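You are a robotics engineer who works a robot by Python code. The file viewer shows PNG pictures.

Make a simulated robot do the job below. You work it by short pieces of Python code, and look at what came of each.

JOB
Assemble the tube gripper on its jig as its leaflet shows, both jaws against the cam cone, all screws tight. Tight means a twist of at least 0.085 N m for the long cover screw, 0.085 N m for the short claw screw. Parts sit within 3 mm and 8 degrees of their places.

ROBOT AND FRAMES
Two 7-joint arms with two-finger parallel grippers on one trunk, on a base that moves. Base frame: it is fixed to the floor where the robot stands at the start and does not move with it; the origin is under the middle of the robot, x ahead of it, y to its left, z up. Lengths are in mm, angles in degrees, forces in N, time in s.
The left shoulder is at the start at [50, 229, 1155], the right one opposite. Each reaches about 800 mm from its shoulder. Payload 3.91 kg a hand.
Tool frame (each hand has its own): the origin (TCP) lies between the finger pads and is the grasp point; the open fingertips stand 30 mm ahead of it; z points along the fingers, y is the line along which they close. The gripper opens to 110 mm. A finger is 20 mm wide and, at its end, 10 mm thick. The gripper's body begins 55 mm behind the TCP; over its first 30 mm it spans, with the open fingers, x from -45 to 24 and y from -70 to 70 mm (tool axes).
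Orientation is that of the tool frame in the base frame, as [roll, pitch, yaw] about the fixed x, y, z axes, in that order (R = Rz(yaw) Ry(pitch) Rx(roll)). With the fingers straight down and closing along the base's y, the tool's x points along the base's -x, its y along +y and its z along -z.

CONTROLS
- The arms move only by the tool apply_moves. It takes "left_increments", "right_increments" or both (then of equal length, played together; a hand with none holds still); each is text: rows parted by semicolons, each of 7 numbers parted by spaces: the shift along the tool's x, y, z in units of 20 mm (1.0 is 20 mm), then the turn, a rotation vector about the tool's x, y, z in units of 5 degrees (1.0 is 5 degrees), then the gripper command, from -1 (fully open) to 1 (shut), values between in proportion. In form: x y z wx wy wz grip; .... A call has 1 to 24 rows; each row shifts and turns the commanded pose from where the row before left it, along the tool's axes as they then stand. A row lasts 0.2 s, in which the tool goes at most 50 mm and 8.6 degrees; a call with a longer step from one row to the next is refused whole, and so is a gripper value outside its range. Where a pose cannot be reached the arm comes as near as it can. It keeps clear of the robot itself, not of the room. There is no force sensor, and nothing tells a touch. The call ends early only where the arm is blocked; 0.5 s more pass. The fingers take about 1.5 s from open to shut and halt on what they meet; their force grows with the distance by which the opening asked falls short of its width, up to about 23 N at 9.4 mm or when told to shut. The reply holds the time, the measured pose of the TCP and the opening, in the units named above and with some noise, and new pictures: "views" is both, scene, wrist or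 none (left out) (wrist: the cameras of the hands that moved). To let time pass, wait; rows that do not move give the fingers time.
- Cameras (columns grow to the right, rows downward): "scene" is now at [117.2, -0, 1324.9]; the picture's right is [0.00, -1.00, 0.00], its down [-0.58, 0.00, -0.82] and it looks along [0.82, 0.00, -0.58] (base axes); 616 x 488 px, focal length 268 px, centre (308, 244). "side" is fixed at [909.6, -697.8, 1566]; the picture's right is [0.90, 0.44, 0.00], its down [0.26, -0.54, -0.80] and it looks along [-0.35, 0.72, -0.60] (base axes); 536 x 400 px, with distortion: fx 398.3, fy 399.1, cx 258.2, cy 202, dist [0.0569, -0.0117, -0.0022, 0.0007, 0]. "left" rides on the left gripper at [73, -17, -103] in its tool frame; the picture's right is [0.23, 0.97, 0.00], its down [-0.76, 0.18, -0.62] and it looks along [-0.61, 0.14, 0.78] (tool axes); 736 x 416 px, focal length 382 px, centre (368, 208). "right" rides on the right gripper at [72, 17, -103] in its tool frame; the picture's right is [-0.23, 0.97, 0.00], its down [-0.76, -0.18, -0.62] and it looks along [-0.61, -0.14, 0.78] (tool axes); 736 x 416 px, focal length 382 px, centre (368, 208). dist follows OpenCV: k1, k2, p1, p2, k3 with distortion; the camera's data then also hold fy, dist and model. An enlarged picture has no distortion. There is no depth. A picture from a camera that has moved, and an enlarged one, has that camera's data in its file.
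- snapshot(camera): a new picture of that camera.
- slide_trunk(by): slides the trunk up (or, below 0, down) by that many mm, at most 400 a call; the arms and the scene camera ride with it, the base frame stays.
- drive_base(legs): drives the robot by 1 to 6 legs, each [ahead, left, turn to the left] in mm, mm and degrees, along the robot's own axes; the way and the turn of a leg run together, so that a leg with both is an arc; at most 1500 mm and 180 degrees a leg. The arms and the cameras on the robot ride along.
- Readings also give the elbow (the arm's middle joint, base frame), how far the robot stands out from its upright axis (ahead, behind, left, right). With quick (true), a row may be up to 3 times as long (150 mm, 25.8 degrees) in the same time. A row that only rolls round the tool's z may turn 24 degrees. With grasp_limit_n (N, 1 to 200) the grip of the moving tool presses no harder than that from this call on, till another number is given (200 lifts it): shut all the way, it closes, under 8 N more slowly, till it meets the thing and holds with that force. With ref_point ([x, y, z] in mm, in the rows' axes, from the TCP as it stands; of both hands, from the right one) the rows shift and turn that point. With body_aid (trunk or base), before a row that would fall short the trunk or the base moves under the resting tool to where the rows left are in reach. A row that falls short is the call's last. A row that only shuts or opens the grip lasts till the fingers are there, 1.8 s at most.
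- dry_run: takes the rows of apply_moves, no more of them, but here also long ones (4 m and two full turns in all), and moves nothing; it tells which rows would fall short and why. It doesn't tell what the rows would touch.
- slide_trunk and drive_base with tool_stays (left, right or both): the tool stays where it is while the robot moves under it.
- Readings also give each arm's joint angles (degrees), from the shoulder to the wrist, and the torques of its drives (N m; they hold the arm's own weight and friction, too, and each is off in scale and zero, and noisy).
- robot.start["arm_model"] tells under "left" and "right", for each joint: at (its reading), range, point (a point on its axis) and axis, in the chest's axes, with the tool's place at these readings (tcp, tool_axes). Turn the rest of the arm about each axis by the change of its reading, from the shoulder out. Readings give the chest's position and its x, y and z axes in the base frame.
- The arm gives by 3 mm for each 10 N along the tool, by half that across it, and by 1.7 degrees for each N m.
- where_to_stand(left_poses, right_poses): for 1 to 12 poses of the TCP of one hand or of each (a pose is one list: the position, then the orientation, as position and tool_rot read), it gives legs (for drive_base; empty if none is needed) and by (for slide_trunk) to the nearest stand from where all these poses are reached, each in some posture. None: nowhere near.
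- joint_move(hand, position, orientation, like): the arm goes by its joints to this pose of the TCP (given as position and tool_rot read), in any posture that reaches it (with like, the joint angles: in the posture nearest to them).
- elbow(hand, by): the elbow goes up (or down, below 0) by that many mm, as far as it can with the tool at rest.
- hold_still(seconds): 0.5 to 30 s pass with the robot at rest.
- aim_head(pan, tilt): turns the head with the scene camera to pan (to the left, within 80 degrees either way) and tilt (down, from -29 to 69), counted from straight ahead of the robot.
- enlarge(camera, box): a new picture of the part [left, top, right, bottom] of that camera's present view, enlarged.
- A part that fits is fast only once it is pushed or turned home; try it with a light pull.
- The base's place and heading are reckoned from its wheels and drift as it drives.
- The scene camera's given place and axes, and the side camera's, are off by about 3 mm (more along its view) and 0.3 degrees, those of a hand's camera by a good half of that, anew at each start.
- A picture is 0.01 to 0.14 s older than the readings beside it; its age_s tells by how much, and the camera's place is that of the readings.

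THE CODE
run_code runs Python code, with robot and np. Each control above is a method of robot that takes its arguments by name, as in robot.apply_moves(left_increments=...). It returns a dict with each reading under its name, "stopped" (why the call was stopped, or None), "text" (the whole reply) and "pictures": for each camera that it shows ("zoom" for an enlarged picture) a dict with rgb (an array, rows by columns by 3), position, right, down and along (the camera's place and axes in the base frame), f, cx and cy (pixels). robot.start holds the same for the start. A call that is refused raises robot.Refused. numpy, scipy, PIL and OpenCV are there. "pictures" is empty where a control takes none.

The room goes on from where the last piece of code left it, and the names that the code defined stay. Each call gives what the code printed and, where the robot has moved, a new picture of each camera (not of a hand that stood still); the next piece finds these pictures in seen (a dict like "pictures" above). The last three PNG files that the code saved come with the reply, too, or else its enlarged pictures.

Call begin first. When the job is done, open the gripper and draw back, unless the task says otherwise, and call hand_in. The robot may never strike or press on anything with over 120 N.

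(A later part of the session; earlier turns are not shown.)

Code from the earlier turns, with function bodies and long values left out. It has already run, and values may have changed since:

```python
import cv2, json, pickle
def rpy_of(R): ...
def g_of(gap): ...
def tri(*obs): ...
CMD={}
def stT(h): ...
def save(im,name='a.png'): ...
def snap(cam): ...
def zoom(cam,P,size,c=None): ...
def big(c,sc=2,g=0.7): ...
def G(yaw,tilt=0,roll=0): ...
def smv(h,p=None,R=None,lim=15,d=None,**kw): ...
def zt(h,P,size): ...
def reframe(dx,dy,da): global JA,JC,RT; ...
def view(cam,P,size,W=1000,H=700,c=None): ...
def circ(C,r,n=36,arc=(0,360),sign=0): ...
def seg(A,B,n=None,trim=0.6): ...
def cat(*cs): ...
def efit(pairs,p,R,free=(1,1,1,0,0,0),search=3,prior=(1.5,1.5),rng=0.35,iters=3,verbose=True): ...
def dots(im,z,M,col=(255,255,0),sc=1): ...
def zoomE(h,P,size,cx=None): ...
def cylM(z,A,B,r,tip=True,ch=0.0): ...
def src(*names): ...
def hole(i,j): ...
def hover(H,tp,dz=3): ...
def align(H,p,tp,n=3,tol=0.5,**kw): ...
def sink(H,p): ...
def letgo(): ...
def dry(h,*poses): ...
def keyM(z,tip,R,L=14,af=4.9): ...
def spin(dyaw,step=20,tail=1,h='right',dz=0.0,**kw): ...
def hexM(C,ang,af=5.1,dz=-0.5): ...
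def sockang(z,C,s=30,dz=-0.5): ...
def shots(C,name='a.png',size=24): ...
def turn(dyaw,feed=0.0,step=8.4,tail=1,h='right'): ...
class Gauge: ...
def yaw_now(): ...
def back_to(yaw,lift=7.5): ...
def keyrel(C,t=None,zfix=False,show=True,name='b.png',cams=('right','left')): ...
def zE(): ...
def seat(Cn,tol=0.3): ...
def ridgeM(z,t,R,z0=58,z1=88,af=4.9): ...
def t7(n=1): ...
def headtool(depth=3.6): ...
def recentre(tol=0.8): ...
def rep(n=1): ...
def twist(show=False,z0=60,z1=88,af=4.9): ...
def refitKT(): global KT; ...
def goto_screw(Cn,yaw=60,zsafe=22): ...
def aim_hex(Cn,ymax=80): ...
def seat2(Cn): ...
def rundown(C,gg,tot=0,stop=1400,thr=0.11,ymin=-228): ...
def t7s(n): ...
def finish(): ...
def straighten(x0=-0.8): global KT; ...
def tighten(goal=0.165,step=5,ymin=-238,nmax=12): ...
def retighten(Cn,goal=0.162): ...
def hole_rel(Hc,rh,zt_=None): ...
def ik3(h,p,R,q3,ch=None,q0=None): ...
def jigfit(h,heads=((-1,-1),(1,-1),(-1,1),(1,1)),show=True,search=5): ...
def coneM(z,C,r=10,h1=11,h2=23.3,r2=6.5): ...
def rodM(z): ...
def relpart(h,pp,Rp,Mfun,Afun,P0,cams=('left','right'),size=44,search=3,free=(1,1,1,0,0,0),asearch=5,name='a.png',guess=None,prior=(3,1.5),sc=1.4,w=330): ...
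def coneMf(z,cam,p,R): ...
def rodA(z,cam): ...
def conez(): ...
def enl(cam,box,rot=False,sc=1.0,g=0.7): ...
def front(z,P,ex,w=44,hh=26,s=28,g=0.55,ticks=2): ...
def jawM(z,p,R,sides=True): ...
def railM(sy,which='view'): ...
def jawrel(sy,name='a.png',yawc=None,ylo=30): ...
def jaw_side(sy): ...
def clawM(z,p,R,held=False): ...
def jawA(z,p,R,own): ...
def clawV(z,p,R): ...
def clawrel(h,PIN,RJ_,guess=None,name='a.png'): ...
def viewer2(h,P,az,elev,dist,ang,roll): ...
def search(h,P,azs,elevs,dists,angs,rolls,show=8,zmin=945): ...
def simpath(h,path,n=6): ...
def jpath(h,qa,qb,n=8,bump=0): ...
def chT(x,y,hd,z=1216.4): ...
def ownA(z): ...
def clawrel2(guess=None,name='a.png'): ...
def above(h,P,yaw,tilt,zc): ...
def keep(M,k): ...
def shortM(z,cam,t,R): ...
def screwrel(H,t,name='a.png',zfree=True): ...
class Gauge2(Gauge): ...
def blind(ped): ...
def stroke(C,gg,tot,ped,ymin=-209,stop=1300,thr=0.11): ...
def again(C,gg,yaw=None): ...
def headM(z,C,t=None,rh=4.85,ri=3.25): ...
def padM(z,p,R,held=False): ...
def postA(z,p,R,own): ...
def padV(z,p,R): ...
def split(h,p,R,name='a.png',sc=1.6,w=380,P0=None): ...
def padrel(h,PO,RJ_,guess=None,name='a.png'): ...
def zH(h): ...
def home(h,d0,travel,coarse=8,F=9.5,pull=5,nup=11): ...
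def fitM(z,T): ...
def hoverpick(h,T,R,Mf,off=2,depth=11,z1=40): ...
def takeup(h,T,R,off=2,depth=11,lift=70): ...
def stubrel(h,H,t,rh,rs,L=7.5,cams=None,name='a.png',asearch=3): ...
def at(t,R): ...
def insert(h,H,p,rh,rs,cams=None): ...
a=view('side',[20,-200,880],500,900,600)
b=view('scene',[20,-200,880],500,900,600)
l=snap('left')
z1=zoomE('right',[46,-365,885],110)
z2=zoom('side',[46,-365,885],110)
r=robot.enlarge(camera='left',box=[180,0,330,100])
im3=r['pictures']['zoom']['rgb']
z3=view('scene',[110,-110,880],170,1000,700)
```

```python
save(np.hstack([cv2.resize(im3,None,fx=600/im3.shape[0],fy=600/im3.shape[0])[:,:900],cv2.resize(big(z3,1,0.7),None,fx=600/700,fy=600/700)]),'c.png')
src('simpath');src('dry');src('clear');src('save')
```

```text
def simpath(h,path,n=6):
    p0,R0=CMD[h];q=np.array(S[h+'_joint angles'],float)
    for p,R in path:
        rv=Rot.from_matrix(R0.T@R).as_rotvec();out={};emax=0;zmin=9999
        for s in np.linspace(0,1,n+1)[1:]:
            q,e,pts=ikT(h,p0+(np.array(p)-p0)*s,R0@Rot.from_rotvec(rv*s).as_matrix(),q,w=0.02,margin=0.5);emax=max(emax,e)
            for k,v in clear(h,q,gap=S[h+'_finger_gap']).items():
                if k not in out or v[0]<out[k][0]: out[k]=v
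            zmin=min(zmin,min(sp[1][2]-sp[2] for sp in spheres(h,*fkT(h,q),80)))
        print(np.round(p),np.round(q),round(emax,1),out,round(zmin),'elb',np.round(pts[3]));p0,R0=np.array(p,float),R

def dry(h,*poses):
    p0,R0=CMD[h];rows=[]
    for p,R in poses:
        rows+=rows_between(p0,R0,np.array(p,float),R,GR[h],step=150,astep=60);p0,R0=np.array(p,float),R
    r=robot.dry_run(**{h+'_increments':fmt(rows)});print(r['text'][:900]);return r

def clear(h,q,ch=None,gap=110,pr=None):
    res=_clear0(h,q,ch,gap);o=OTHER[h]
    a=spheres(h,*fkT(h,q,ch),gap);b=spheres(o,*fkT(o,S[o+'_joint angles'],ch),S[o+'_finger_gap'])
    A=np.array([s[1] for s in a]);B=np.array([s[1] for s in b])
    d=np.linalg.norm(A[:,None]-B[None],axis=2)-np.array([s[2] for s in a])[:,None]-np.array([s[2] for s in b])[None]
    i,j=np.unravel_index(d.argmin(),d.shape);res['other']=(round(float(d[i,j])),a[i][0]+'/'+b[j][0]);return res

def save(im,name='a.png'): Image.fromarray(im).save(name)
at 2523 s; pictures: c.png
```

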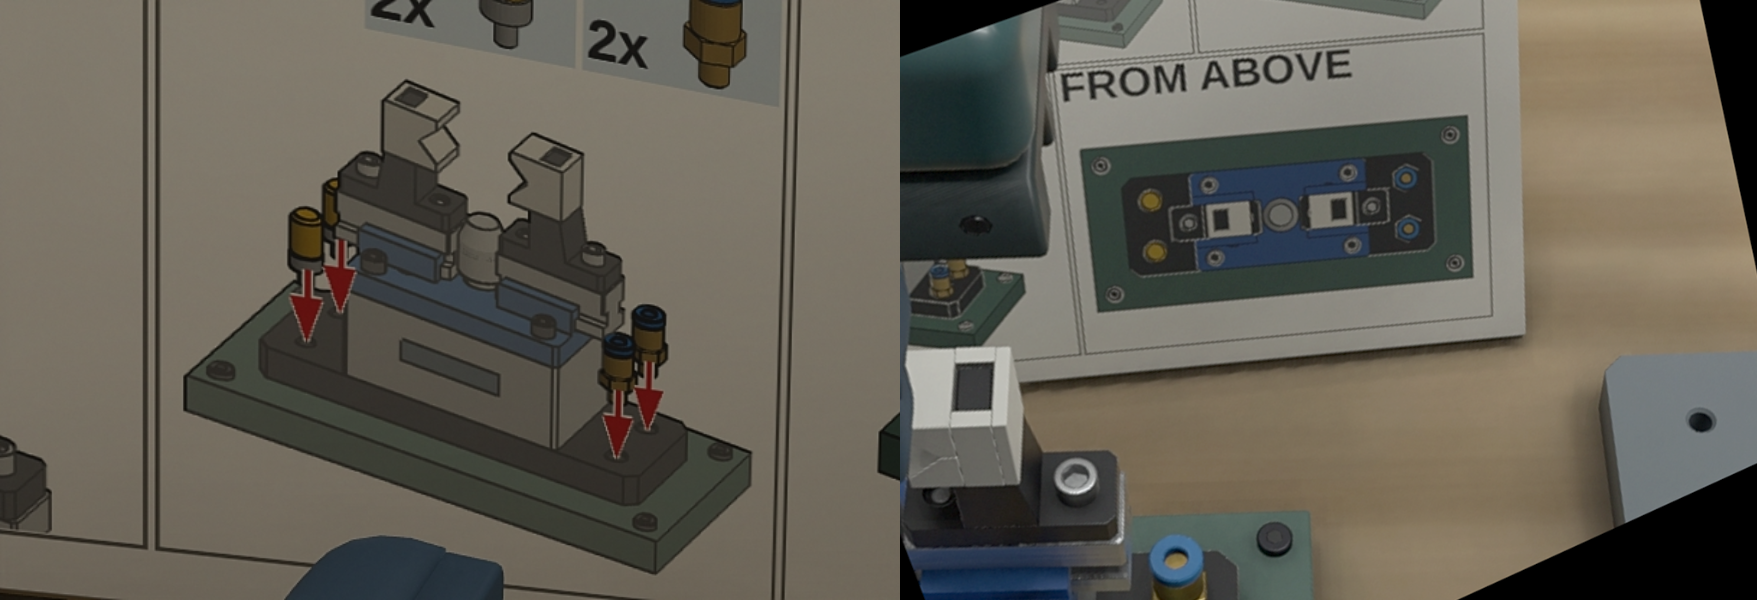

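```python
def silM(z,T,r=5.5,Lb=14):
    "silencer standing upright; T centre of its top"
    return cylM(z,T+[0,0,-1.5],T+[0,0,-Lb],r,tip=False)
for h_,c_ in (('right',z1),('side',z2)):
    im=big(c_,1,0.7)
    for X in (22,71):
        for zz in (870.4,892): dots(im,c_,circ(np.array([X,-365,zz]),5.5,24),(255,0,0))
    save(im,'a.png' if h_=='right' else 'b.png')
T=np.array([71,-365,892.]);R0_=G(0,16);R1_=G(-90,16)
pg=T+[0,0,-11]-R0_@[-2,0,30]
simpath('right',[([-20,-300,1075],G(0,16)),(pg+[0,0,70],R0_),(pg,R0_),(pg+[0,0,100],R0_),([0,-200,1080],G(-45,16)),([-10,0,1080],R1_),([0,125,1080],R1_),([10,125,950],R1_),([15,80,930],R1_)])
```

```text
[ -20 -300 1075] [ 157.   73. -146.  143.  -78.   86.  -93.] 48.0 {'leaf': (198, 'fing'), 'wallL': (439, 'body'), 'wallB': (323, 'upper'), 'other': (143, 'fing/fing')} 1042 elb [ -44. -579. 1303.]
[  61. -365.  979.] [ 139.  110. -146.  142. -121.   90. -116.] 42.9 {'leaf': (191, 'fing'), 'wallL': (683, 'body'), 'wallB': (379, 'back'), 'other': (339, 'fing/fing')} 947 elb [-138. -626. 1133.]
[  61. -365.  909.] [ 117.   98. -146.  137. -131.   68. -105.] 0.0 {'leaf': (176, 'body'), 'wallL': (720, 'upper'), 'wallB': (379, 'back'), 'other': (348, 'upper/upper')} 877 elb [-107. -626. 1187.]
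[  61. -365. 1009.] [ 125.  105. -128.  143. -112.   88. -114.] 0.0 {'leaf': (181, 'body'), 'wallL': (720, 'upper'), 'wallB': (379, 'back'), 'other': (348, 'upper/upper')} 894 elb [-129. -632. 1171.]
[   0 -200 1080] [ 140.   38. -131.  138.  -74.   75.  -27.] 10.2 {'leaf': (163, 'fing'), 'wallL': (527, 'cam'), 'wallB': (379, 'back'), 'other': (251, 'cam/fing')} 988 elb [  13. -424. 1403.]
[ -10    0 1080] [ 126.    1. -123.   94.  -49.   78.    6.] 0.0 {'leaf': (173, 'fing'), 'wallL': (307, 'cam'), 'wallB': (391, 'upper'), 'other': (142, 'fing/fing')} 1048 elb [   8. -219. 1391.]
[   0  125 1080] [ 114.  -20. -122.   54.  -47.   91.   -4.] 0.0 {'leaf': (157, 'fing'), 'wallL': (182, 'cam'), 'wallB': (407, 'upper'), 'other': (135, 'fing/fing')} 1048 elb [ -33. -115. 1326.]
[ 10 125 950] [  99.  -22. -130.   49.  -54.   81.   -4.] 0.0 {'leaf': (85, 'fing'), 'wallL': (182, 'cam'), 'wallB': (400, 'body'), 'other': (61, 'fing/fing')} 918 elb [ -25.  -98. 1248.]
[ 15  80 930] [ 102.  -15. -131.   65.  -56.   73.    1.] 0.0 {'leaf': (74, 'fing'), 'wallL': (190, 'cam'), 'wallB': (395, 'body'), 'other': (62, 'fing/fing')} 898 elb [   3. -127. 1265.]
at 2523 s; pictures: a.png, b.png
```

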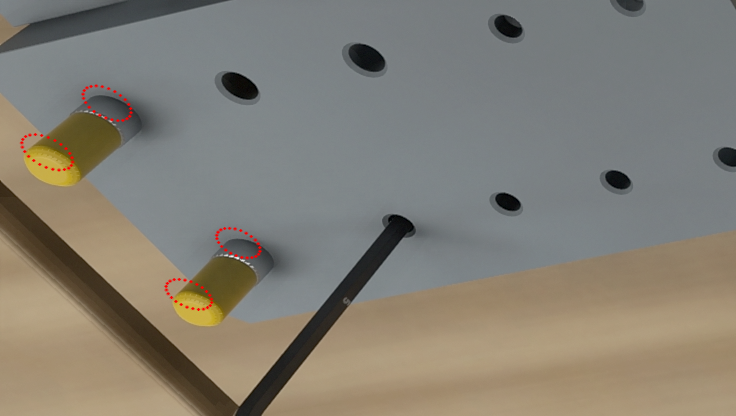

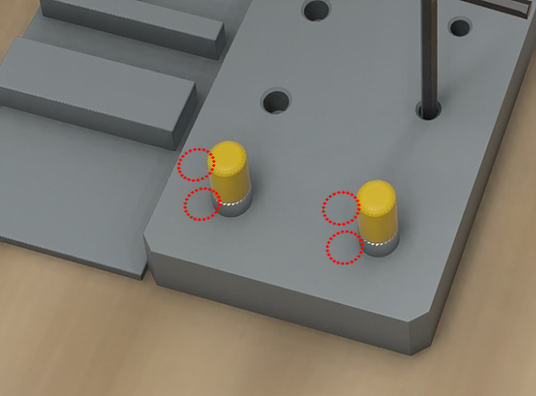

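```python
for yaw in (-60,-90,-130):
  for X in (73,24):
    print(yaw,X)
    T=np.array([X,-365,892.]);R0_=G(yaw,16)
    pg=T+[0,0,-10]-R0_@[-2,0,30]
    simpath('right',[([-10,-100,1075],G(yaw/2,16)),([pg[0],-300,1060],R0_),(pg+[0,0,70],R0_),(pg,R0_),(pg+[0,0,140],R0_),([0,-100,1060],R1_)])
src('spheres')
```

```text
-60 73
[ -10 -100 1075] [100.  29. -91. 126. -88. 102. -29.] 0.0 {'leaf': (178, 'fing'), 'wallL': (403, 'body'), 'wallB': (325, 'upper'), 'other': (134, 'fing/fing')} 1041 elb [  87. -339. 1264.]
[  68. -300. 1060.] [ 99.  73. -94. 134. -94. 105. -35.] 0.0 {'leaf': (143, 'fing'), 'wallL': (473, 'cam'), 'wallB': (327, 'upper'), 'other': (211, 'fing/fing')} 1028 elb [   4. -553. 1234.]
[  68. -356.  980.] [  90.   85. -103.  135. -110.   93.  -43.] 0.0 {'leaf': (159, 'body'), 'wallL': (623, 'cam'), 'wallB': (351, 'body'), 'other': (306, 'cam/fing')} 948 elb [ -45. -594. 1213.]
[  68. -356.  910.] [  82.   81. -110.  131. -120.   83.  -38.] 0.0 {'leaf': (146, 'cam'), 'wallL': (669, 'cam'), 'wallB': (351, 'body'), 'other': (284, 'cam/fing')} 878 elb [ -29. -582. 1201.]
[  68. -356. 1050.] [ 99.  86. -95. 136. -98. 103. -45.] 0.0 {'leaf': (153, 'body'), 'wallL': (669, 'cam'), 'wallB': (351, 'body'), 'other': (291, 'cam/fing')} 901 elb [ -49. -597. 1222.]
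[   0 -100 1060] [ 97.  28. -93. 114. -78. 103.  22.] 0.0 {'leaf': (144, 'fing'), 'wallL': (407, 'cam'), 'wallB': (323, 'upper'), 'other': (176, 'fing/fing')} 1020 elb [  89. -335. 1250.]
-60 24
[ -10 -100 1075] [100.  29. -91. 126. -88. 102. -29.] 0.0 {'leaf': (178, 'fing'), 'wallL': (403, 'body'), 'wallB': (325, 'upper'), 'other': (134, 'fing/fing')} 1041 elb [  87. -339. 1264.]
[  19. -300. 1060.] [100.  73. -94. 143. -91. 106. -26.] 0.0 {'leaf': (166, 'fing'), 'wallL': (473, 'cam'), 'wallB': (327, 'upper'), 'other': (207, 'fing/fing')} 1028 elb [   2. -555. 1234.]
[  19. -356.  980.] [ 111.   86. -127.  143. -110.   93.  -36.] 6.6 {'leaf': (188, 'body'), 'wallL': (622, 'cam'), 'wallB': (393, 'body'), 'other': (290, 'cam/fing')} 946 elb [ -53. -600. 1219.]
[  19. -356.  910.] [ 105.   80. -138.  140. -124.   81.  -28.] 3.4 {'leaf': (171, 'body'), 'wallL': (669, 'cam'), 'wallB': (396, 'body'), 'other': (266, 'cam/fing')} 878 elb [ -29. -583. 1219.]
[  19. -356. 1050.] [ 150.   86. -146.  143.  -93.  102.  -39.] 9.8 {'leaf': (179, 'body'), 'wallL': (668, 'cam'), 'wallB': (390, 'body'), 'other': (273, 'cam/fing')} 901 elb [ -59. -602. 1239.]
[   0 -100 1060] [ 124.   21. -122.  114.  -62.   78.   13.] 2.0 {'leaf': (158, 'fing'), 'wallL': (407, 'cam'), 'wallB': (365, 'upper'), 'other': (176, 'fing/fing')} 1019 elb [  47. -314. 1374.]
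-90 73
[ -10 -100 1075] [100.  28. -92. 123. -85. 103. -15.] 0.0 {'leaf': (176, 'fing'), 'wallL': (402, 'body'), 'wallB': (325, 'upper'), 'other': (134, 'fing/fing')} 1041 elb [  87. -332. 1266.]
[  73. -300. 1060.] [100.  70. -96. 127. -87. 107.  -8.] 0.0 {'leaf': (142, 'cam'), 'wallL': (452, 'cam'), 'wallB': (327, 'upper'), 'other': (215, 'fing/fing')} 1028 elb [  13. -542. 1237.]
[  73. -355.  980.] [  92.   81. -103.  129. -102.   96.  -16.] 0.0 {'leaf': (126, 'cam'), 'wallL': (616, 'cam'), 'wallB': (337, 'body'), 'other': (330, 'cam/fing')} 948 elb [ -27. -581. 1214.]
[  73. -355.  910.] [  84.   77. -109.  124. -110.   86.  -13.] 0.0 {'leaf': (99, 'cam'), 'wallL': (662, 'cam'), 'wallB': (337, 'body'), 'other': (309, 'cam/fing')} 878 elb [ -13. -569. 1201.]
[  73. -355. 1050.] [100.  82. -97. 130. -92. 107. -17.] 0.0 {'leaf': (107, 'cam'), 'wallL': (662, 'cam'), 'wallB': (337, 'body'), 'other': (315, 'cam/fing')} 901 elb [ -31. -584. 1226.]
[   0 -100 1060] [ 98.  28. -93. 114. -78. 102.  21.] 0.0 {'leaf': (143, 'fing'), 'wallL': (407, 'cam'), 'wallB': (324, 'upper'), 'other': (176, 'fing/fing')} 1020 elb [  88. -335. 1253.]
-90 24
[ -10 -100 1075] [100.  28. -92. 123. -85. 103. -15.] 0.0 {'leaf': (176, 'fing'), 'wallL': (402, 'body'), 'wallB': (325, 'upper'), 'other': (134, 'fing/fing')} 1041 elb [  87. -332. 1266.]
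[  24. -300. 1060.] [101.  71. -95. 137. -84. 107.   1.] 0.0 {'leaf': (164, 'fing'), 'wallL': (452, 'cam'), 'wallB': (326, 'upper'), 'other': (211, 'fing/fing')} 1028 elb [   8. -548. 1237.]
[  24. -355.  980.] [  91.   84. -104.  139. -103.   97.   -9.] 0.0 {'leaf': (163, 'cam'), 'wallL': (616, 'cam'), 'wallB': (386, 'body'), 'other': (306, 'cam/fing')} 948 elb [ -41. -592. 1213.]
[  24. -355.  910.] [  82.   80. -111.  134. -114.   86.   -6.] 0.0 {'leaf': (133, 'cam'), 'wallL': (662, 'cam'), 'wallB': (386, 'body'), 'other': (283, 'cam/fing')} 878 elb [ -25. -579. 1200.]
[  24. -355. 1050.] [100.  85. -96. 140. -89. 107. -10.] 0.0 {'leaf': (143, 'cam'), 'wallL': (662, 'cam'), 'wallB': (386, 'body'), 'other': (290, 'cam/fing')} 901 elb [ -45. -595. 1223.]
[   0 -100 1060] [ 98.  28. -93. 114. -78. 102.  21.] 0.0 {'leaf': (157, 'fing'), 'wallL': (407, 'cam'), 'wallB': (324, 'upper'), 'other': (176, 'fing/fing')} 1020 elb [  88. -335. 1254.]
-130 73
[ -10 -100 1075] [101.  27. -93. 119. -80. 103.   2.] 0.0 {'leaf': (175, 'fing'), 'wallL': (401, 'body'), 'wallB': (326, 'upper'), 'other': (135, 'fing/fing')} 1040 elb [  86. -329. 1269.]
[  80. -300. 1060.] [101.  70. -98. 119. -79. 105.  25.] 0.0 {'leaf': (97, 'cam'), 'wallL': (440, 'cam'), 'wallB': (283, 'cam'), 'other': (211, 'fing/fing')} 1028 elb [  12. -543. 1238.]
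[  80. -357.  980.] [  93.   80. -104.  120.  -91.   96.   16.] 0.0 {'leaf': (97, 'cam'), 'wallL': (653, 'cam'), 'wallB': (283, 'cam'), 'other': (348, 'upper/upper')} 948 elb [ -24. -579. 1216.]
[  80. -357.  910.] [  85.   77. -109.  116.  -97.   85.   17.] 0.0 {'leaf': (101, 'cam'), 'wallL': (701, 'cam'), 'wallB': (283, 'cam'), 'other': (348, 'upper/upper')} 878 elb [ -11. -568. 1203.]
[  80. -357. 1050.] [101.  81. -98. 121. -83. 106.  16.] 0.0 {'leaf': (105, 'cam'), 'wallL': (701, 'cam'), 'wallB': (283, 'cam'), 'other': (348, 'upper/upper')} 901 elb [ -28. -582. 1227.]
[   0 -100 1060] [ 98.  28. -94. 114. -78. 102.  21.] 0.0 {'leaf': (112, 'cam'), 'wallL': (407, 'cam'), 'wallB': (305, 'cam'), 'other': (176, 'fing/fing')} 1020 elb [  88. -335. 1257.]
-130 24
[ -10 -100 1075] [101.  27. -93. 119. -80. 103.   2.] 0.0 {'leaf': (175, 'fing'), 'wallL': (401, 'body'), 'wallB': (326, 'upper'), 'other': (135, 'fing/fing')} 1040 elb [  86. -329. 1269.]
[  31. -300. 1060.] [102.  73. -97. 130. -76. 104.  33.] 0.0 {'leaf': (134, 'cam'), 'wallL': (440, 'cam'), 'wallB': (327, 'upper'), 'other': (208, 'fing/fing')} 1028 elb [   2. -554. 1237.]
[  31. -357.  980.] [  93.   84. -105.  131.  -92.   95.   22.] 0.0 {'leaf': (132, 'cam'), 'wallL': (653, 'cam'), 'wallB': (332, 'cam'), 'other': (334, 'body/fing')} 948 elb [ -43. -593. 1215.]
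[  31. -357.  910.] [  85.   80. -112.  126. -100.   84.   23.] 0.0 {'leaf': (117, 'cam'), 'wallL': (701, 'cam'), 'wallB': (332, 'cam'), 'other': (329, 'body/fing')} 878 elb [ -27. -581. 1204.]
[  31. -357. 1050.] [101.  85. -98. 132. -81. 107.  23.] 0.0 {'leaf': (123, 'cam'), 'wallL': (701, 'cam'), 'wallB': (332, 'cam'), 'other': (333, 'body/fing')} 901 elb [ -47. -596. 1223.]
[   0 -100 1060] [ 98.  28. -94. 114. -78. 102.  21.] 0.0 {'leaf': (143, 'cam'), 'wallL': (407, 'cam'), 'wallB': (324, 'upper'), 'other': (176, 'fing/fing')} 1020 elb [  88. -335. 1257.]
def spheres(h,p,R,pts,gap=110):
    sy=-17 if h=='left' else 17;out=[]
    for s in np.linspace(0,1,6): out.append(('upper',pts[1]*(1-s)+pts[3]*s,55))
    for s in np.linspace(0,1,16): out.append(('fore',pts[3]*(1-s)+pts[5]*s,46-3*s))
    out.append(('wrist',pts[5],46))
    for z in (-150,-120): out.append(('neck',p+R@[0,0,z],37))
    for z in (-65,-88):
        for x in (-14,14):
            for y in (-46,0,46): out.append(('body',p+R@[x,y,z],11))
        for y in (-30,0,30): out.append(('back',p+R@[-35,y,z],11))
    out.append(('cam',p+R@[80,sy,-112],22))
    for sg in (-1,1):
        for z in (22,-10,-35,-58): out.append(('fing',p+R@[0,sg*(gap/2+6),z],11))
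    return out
at 2523 s; pictures: none, as the robot has not moved
```

```python
h='right';RS=G(-90,16)
smv(h,[-10,-100,1075],G(-45,16),g=g_of(24))
smv(h,[60,-300,1060],RS)
T=np.array([73,-365,892.]);pg=T+[0,0,-10]-RS@[-2,0,30]
smv(h,pg+[0,0,60],RS,step=20,tail=2)
z=zoomE(h,T+[0,0,-8],50)
im=big(z,1.6,0.7)
for zz in (870.4,892): dots(im,z,circ(np.array([73,-365,zz]),5.5,24),(255,0,0),sc=1.6)
save(im)
```

```text
right p [ -11.91  -99.93 1074.9 ] err [-1.91  0.07 -0.1 ] rerr [-0.07  0.07  0.22] gap 23.6 j [104  28 -95 123 -83 100 -16] elb [  84. -334. 1285.] t 2525.1 
right p [  58.31 -299.64 1061.8 ] err [-1.69  0.36  1.8 ] rerr [-0.2  -0.19  0.  ] gap 23.6 j [ 104   71 -100  130  -86  106   -6] elb [   9. -541. 1243.] t 2527.1 
right p [  72.92 -356.24  970.  ] err [-0.08 -1.43 -0.29] rerr [-0.1  -0.1  -0.02] gap 23.6 j [  93   81 -107  128 -103   94  -16] elb [ -32. -582. 1214.] t 2528.8
at 2529 s; pictures: scene, right, side, a.png
```

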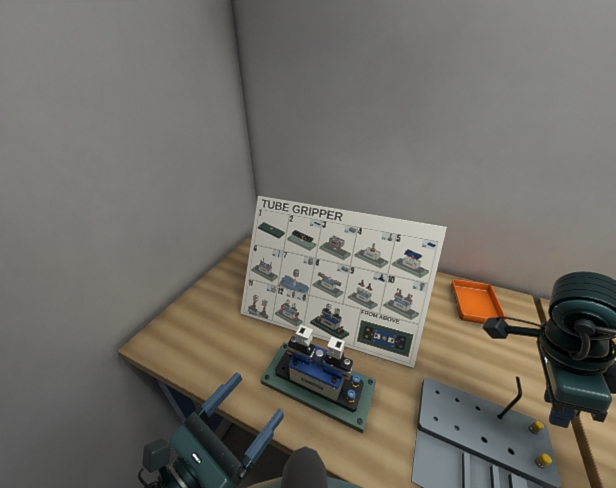

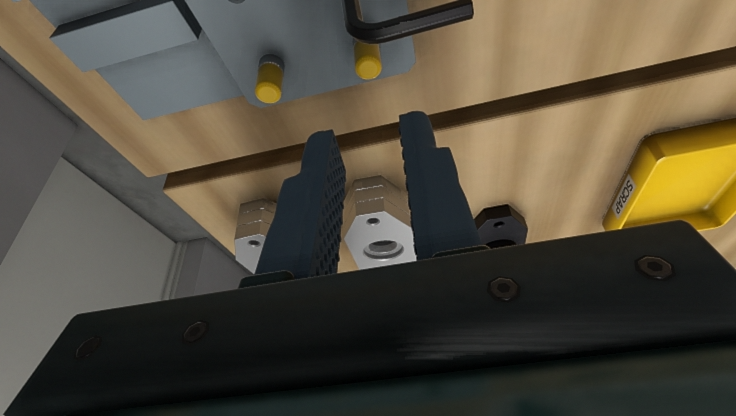

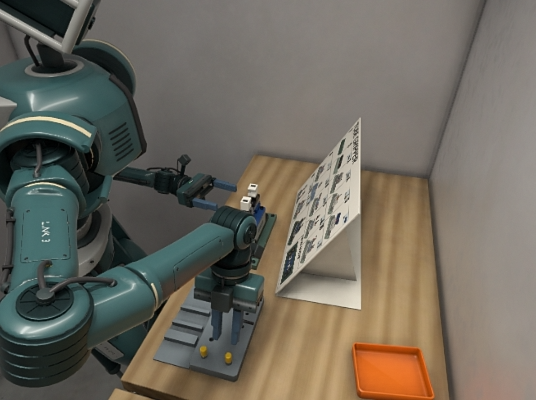

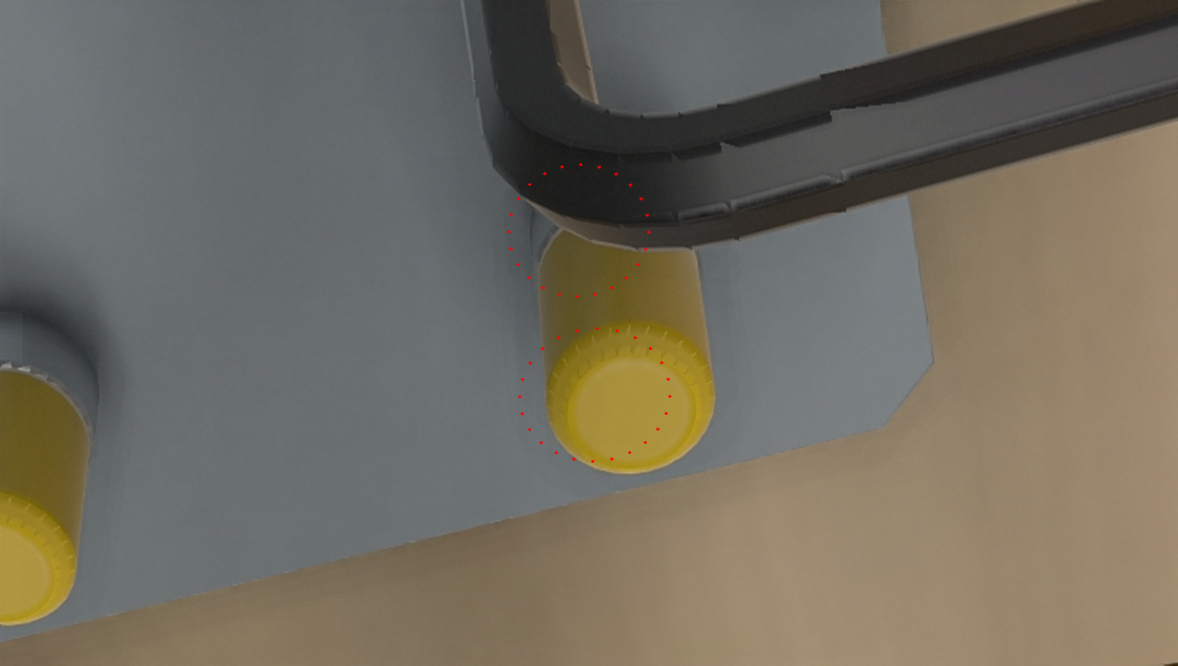

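```python
zn=zoomE(h,[26,-366,882],40);zk=zoomE(h,[90,-317,945],60)
im=big(zn,1.6,0.7)
for zz in (870.4,892): dots(im,zn,circ(np.array([26,-366,zz]),6.3,36),(255,0,0),sc=1.6)
save(im)
im=big(z1,1.6,0.7);save(im,'b.png');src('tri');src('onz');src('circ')
```

```text
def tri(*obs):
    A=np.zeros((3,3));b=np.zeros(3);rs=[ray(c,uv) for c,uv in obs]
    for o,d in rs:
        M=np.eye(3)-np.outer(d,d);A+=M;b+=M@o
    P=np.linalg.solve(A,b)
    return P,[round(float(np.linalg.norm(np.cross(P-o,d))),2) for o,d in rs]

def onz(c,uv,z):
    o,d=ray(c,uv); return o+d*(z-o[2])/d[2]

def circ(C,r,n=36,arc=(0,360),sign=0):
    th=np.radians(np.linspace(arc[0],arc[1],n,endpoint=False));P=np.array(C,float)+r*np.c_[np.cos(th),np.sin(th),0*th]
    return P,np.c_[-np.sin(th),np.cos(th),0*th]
at 2529 s; pictures: a.png, b.png
```

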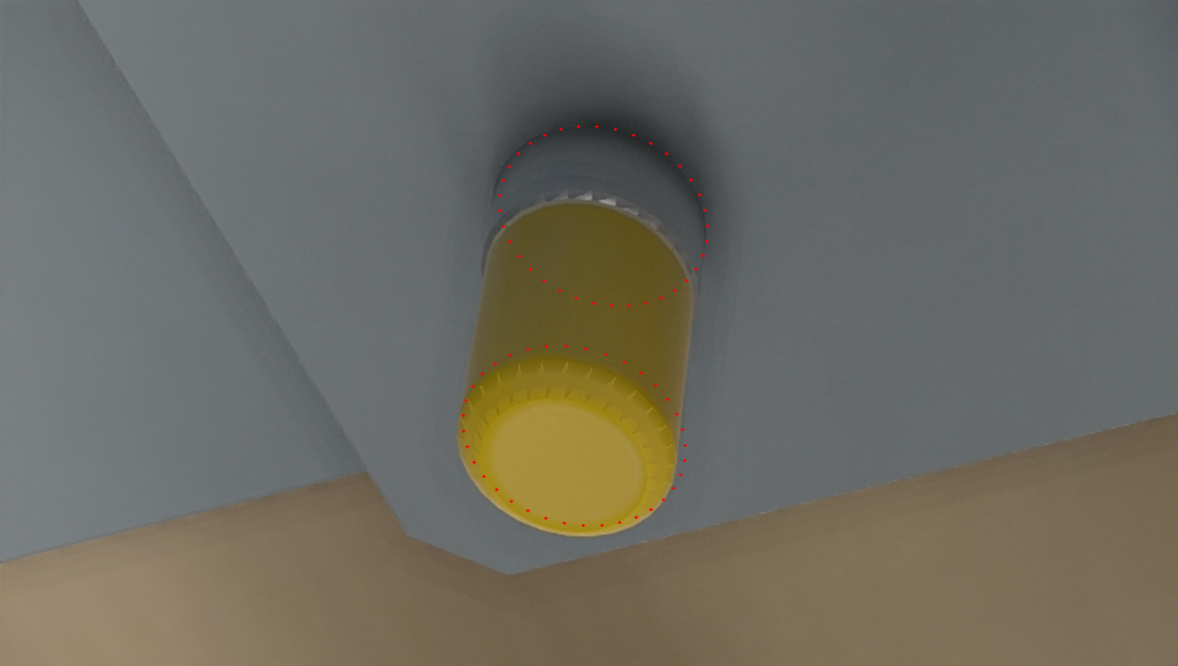

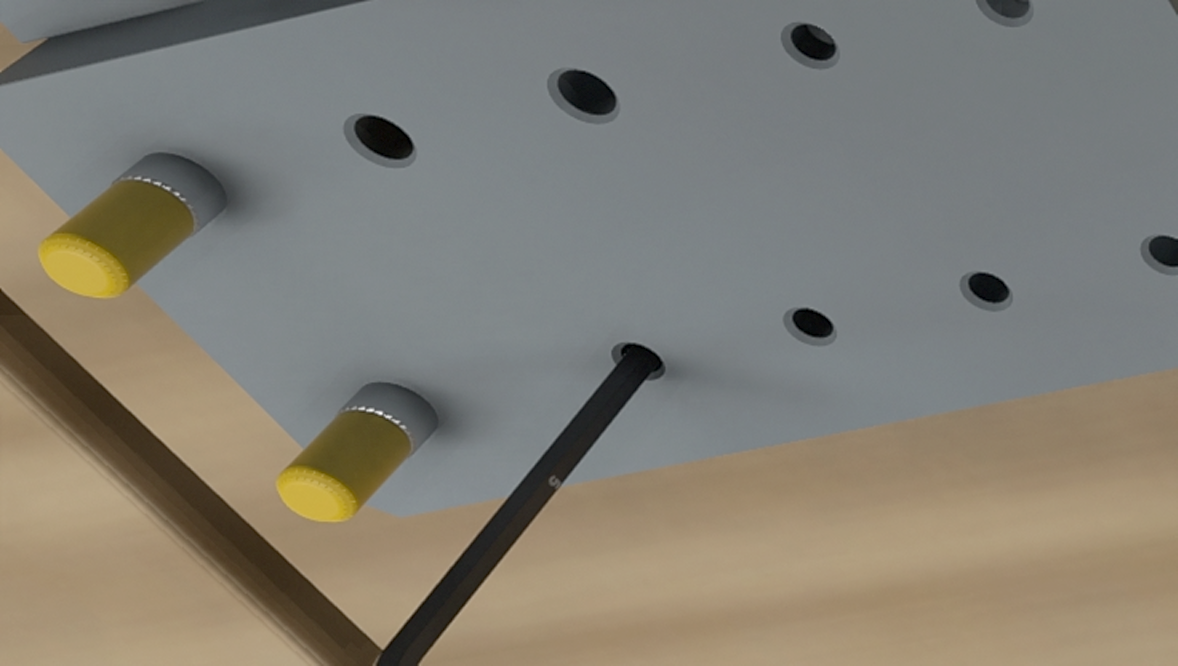

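```python
def silM(z,T):
    v=z['position']-T;az=np.degrees(np.arctan2(v[1],v[0]))
    return cat(circ(T+[0,0,-1.4],6.2,36,arc=(az+95,az+265)),cylM(z,T+[0,0,-1.6],T+[0,0,-9],6.2,tip=False),circ(T,4.4,24,arc=(az-70,az+70)))
ims=[];TS=[]
for zz,T in ((zn,np.array([26,-366,894.5])),(z,np.array([75.5,-365.5,894.5]))):
    M=silM(zz,T);T2,_=efit([(zz,(M[0]-T,M[1]))],T,np.eye(3),free=(1,1,0,0,0,0),search=3,prior=(4,1));TS.append(T2)
    im=big(zz,1.6,0.7);dots(im,zz,silM(zz,T2),sc=1.6);dots(im,zz,circ([T2[0],T2[1],870.4],6.5),(255,0,0),sc=1.6);ims.append(im[:,300:900])
save(np.hstack(ims))
print(tri((z1,np.array([85,267])/1.6),(zn,np.array([566,460])/1.6)))
print(tri((z1,np.array([317,495])/1.6),(z,np.array([630,410])/1.6)))
im=big(zk,1.6,0.7)
for zz in (945.5,):
    dots(im,zk,seg(np.array([76,-316.7,zz]),np.array([110,-316.7,zz-1.9]),n=18),(255,0,0),sc=1.6)
save(im,'b.png')
```

```text
efit [  25.69 -365.88  894.5 ] [0. 0. 0.] q 0.43
efit [  75.61 -365.14  894.5 ] [0. 0. 0.] q 0.29
(array([  25.56, -366.13,  893.14]), [0.34, 0.34])
(array([  75.54, -365.71,  893.  ]), [0.37, 0.37])
at 2529 s; pictures: a.png, b.png
```

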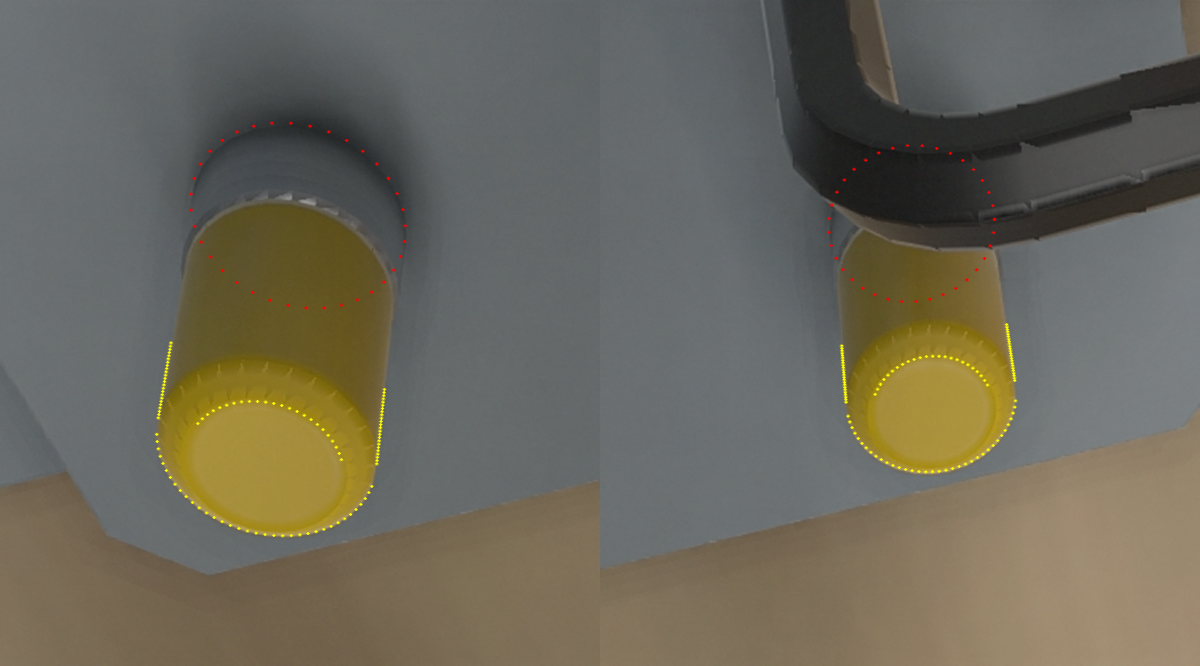

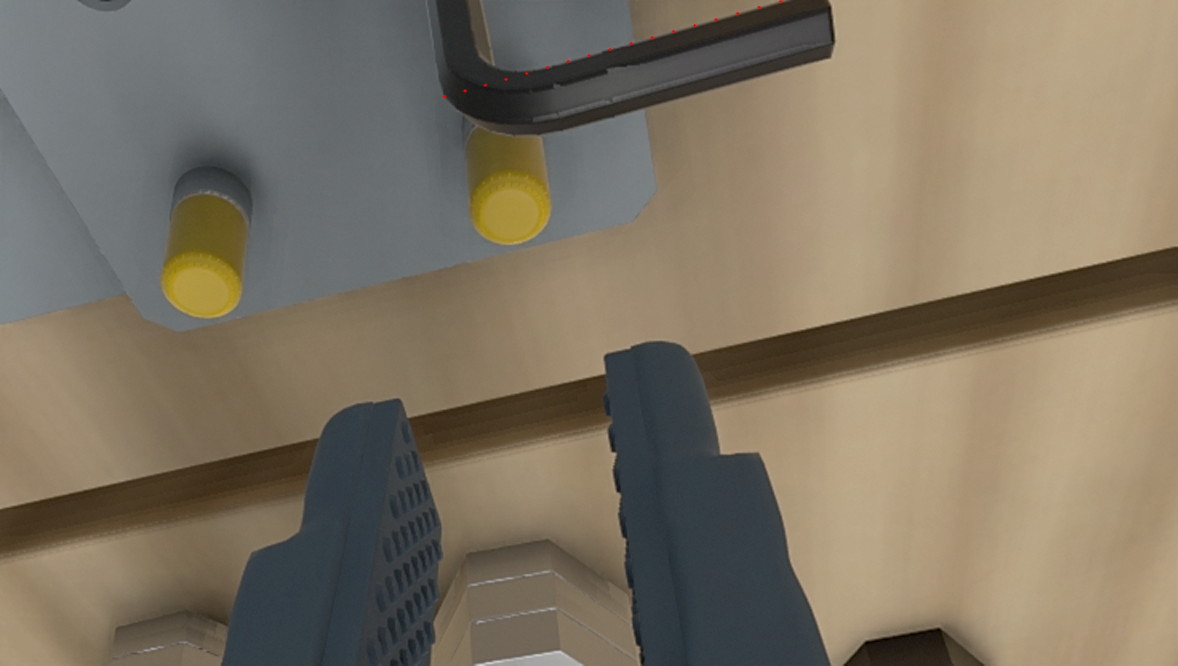

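```python
T=np.array([75.6,-365.4,894.])
T2=hoverpick(h,T,RS,silM,depth=10,z1=45)
zk2=zoomE(h,[100,-317,945],50)
a=view('side',[80,-340,930],160,700,600);b=view('scene',[72,-340,930],160,700,600)
save(np.hstack([big(a,1,0.6),big(b,1,0.6)]),'b.png')
```

```text
right p [  75.84 -357.06  957.6 ] err [ 0.24 -1.85  0.31] rerr [-0.2  -0.1  -0.02] gap 23.6 j [  91   80 -108  127 -105   92  -16] elb [ -28. -577. 1212.] t 2529.4 
fine right err [ 0.05 -0.41 -0.06] [ 0.19  0.55 -0.01]
efit [  74.73 -362.72  894.  ] [0. 0. 0.] q 0.38
at 2532 s; pictures: scene, right, side, a.png, b.png
```

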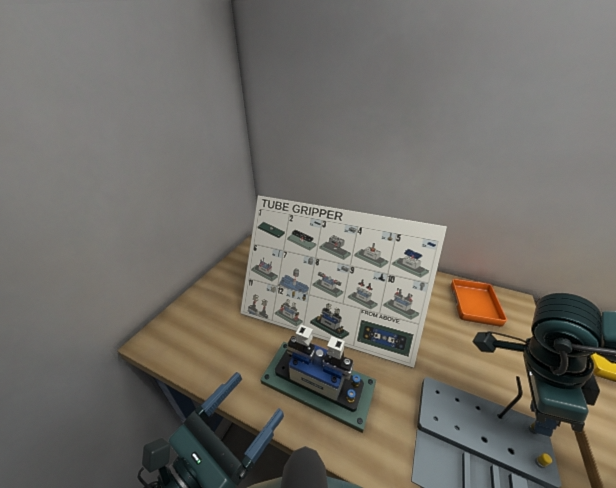

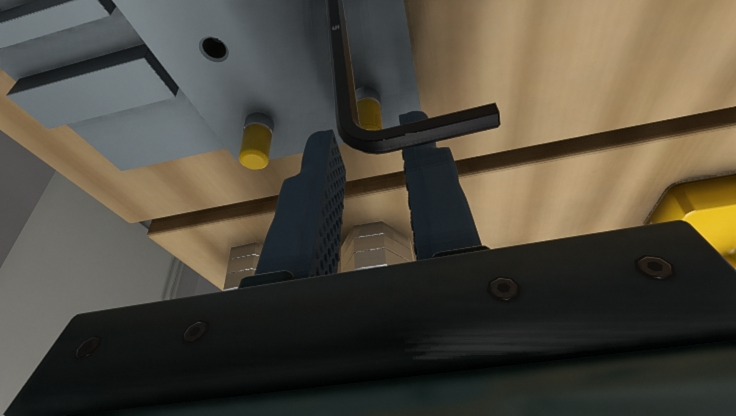

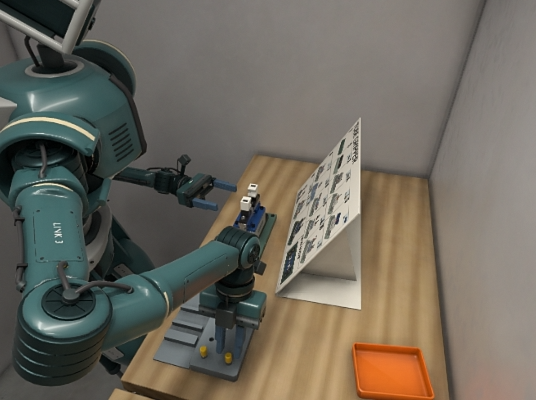

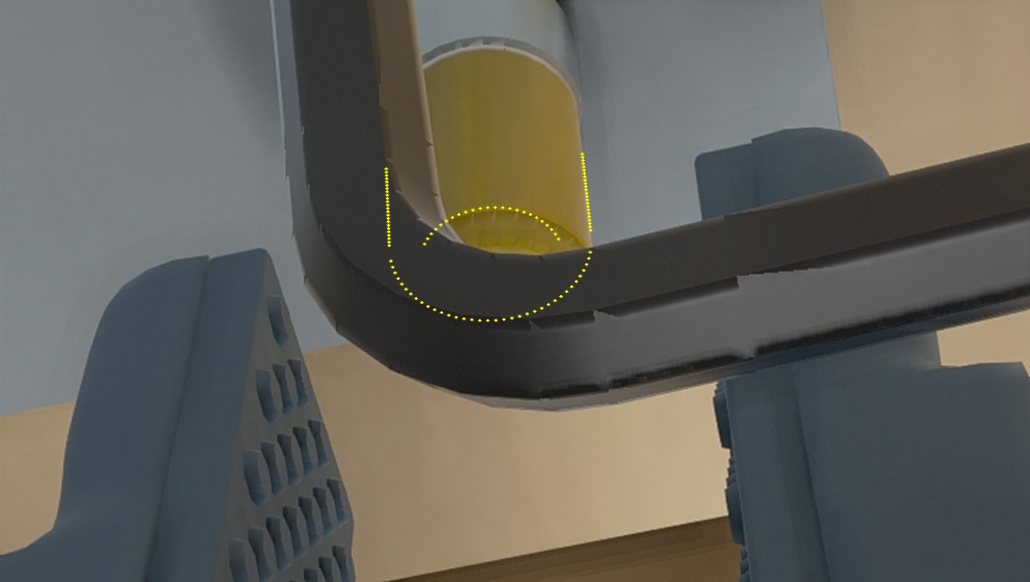

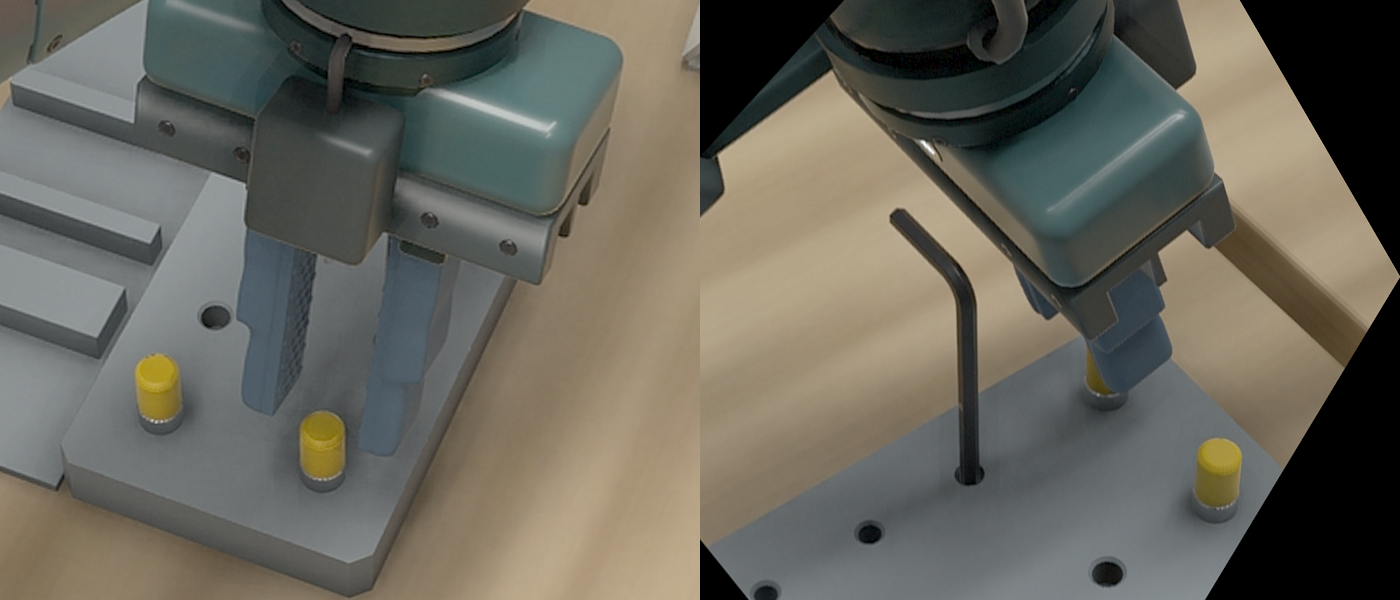

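```python
Tn=np.array([25.6,-366,894.]);zn2=zoomE(h,Tn,36);M=silM(zn2,Tn);Tn2,_=efit([(zn2,(M[0]-Tn,M[1]))],Tn,np.eye(3),free=(1,1,0,0,0,0),search=3,prior=(4,1))
M=silM(zn,Tn);pz,_=efit([(zn2,(silM(zn2,Tn)[0]-Tn,silM(zn2,Tn)[1])),(zn,(M[0]-Tn,M[1]))],Tn,np.eye(3),search=2,prior=(4,1))
im=big(zn2,1.2,0.7);dots(im,zn2,silM(zn2,Tn2),sc=1.2);im2=big(zk2,1.2,0.7);save(np.hstack([im,im2]))
```

```text
efit [  24.28 -366.61  894.  ] [0. 0. 0.] q 0.58
efit [  26.71 -363.44  897.55] [0. 0. 0.] q 0.37
at 2532 s; pictures: a.png
```

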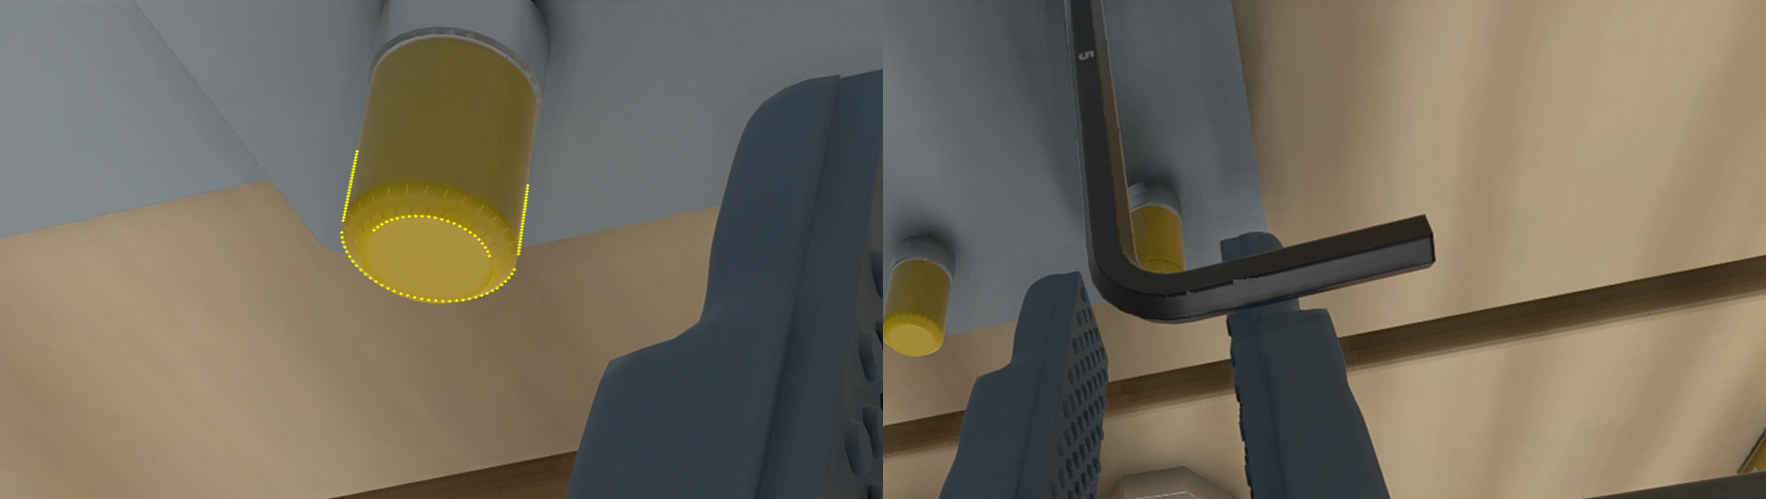

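```python
kt=tri((zk,np.array([834,55])/1.6),(zk2,np.array([1434-883,262])/1.2));print(kt)
T=np.array([74.7,-366,894.])
assert kt[0][2]<953
top_t,up_t=takeup(h,T,RS,depth=10,lift=90)
print(top_t,up_t)
zz=zt(h,top_t-up_t*20,50);save(big(zz,1.6,0.6))
```

```text
(array([ 111.75, -323.01,  943.66]), [0.4, 0.4])
at [ 0.28 -0.26 -0.14]
gap 11.2 
pull [-0.2, -1.6, -2.0, -1.7, -1.6]
right p [  74.91 -354.3  1001.6 ] err [-0.64 -0.68  0.15] rerr [0.05 0.08 0.22] gap 11.2 j [  96   81 -104  128  -98   99  -17] elb [ -28. -583. 1216.] t 2539.6 
[-4.67 -0.3  20.37] [-0.27 -0.01 -0.96]
at 2540 s; pictures: scene, right, side, a.png
```

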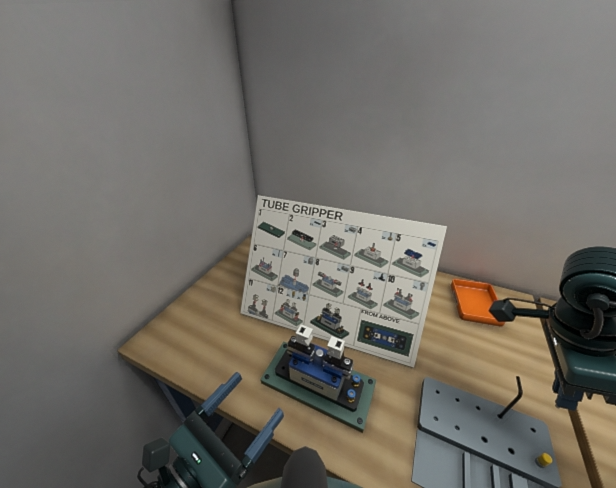

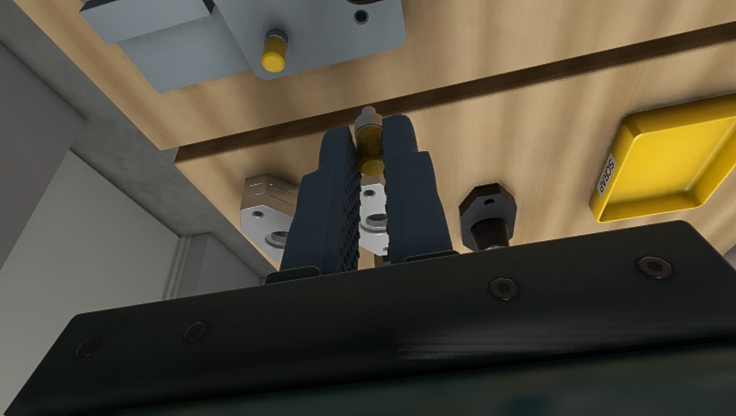

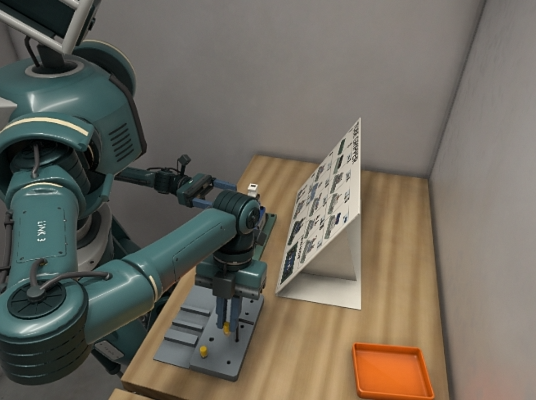

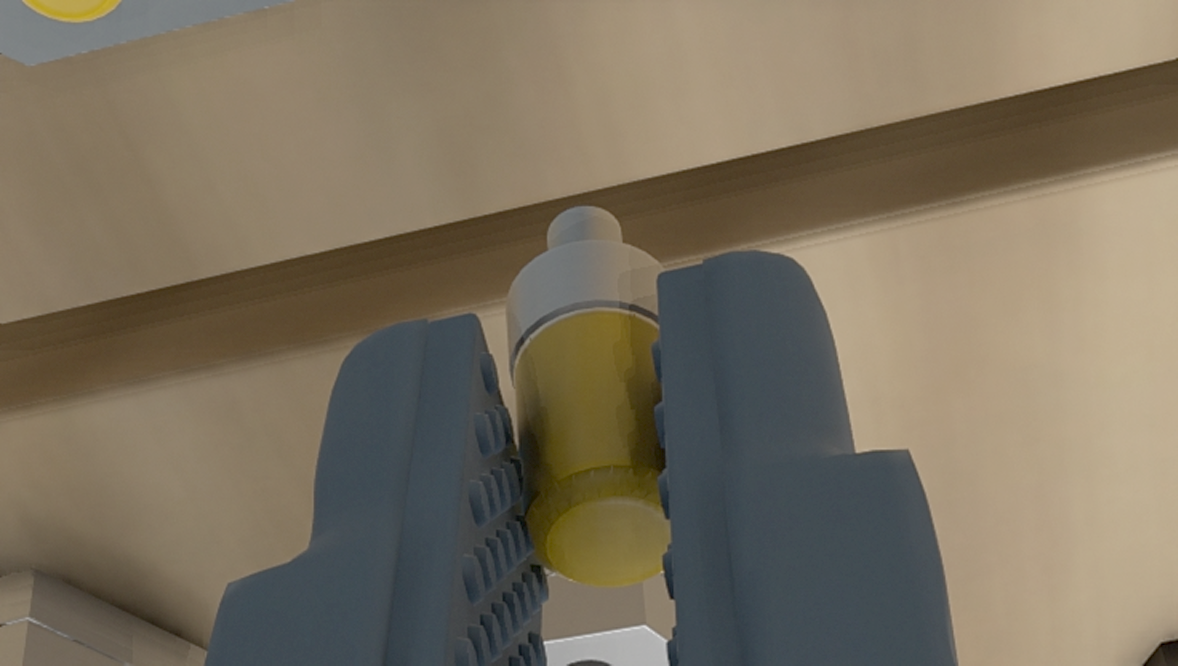

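```python
L=32;tip_t=top_t-up_t*L;print(tip_t)
im=big(zz,1.6,0.6);dots(im,zz,cylM(zz,tip_t+up_t*4,tip_t+up_t*0.9,2.9),sc=1.6);dots(im,zz,cylM(zz,top_t-up_t*18,top_t-up_t*24,6.5),(255,0,0),sc=1.6);save(im[100:600,350:850],'b.png')
HF=np.array([15,69.7,879.5])
path=[([70,-340,1078],RS),([0,-100,1080],RS),([0,125,1080],RS),(at([15,110,900],RS),RS),(at(HF+[0,0,12],RS),RS),(at(HF+[0,0,-8],RS),RS)]
simpath(h,path);dry(h,*path)
```

```text
[ 4.06 -0.05 51.16]
[  70 -340 1078] [105.  78. -97. 129. -87. 110. -14.] 0.0 {'leaf': (137, 'cam'), 'wallL': (647, 'cam'), 'wallB': (335, 'body'), 'other': (346, 'cam/fing')} 982 elb [ -19. -574. 1236.]
[   0 -100 1080] [102.  28. -94. 114. -74. 102.  21.] 0.0 {'leaf': (156, 'body'), 'wallL': (407, 'cam'), 'wallB': (327, 'upper'), 'other': (191, 'fing/fing')} 1046 elb [  85. -336. 1273.]
[   0  125 1080] [ 99. -15. -95.  54. -77. 105.   4.] 0.0 {'leaf': (160, 'fing'), 'wallL': (182, 'cam'), 'wallB': (330, 'upper'), 'other': (138, 'fing/fing')} 1048 elb [  -1. -123. 1263.]
[ 15. 120. 950.] [  86.  -15. -104.   51.  -84.   94.    1.] 0.0 {'leaf': (85, 'fing'), 'wallL': (183, 'cam'), 'wallB': (395, 'body'), 'other': (71, 'fing/fing')} 918 elb [   1. -121. 1194.]
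[ 15.  80. 942.] [  87.   -6. -104.   66.  -85.   92.    7.] 0.0 {'leaf': (83, 'fing'), 'wallL': (194, 'cam'), 'wallB': (380, 'upper'), 'other': (71, 'fing/fing')} 910 elb [  32. -159. 1196.]
[ 15.  80. 922.] [  85.   -7. -106.   64.  -86.   90.    7.] 0.0 {'leaf': (73, 'fing'), 'wallL': (227, 'cam'), 'wallB': (380, 'upper'), 'other': (63, 'body/fing')} 890 elb [  30. -157. 1185.]
every row is in reach
at 2540 s; pictures: scene, side, b.png
```

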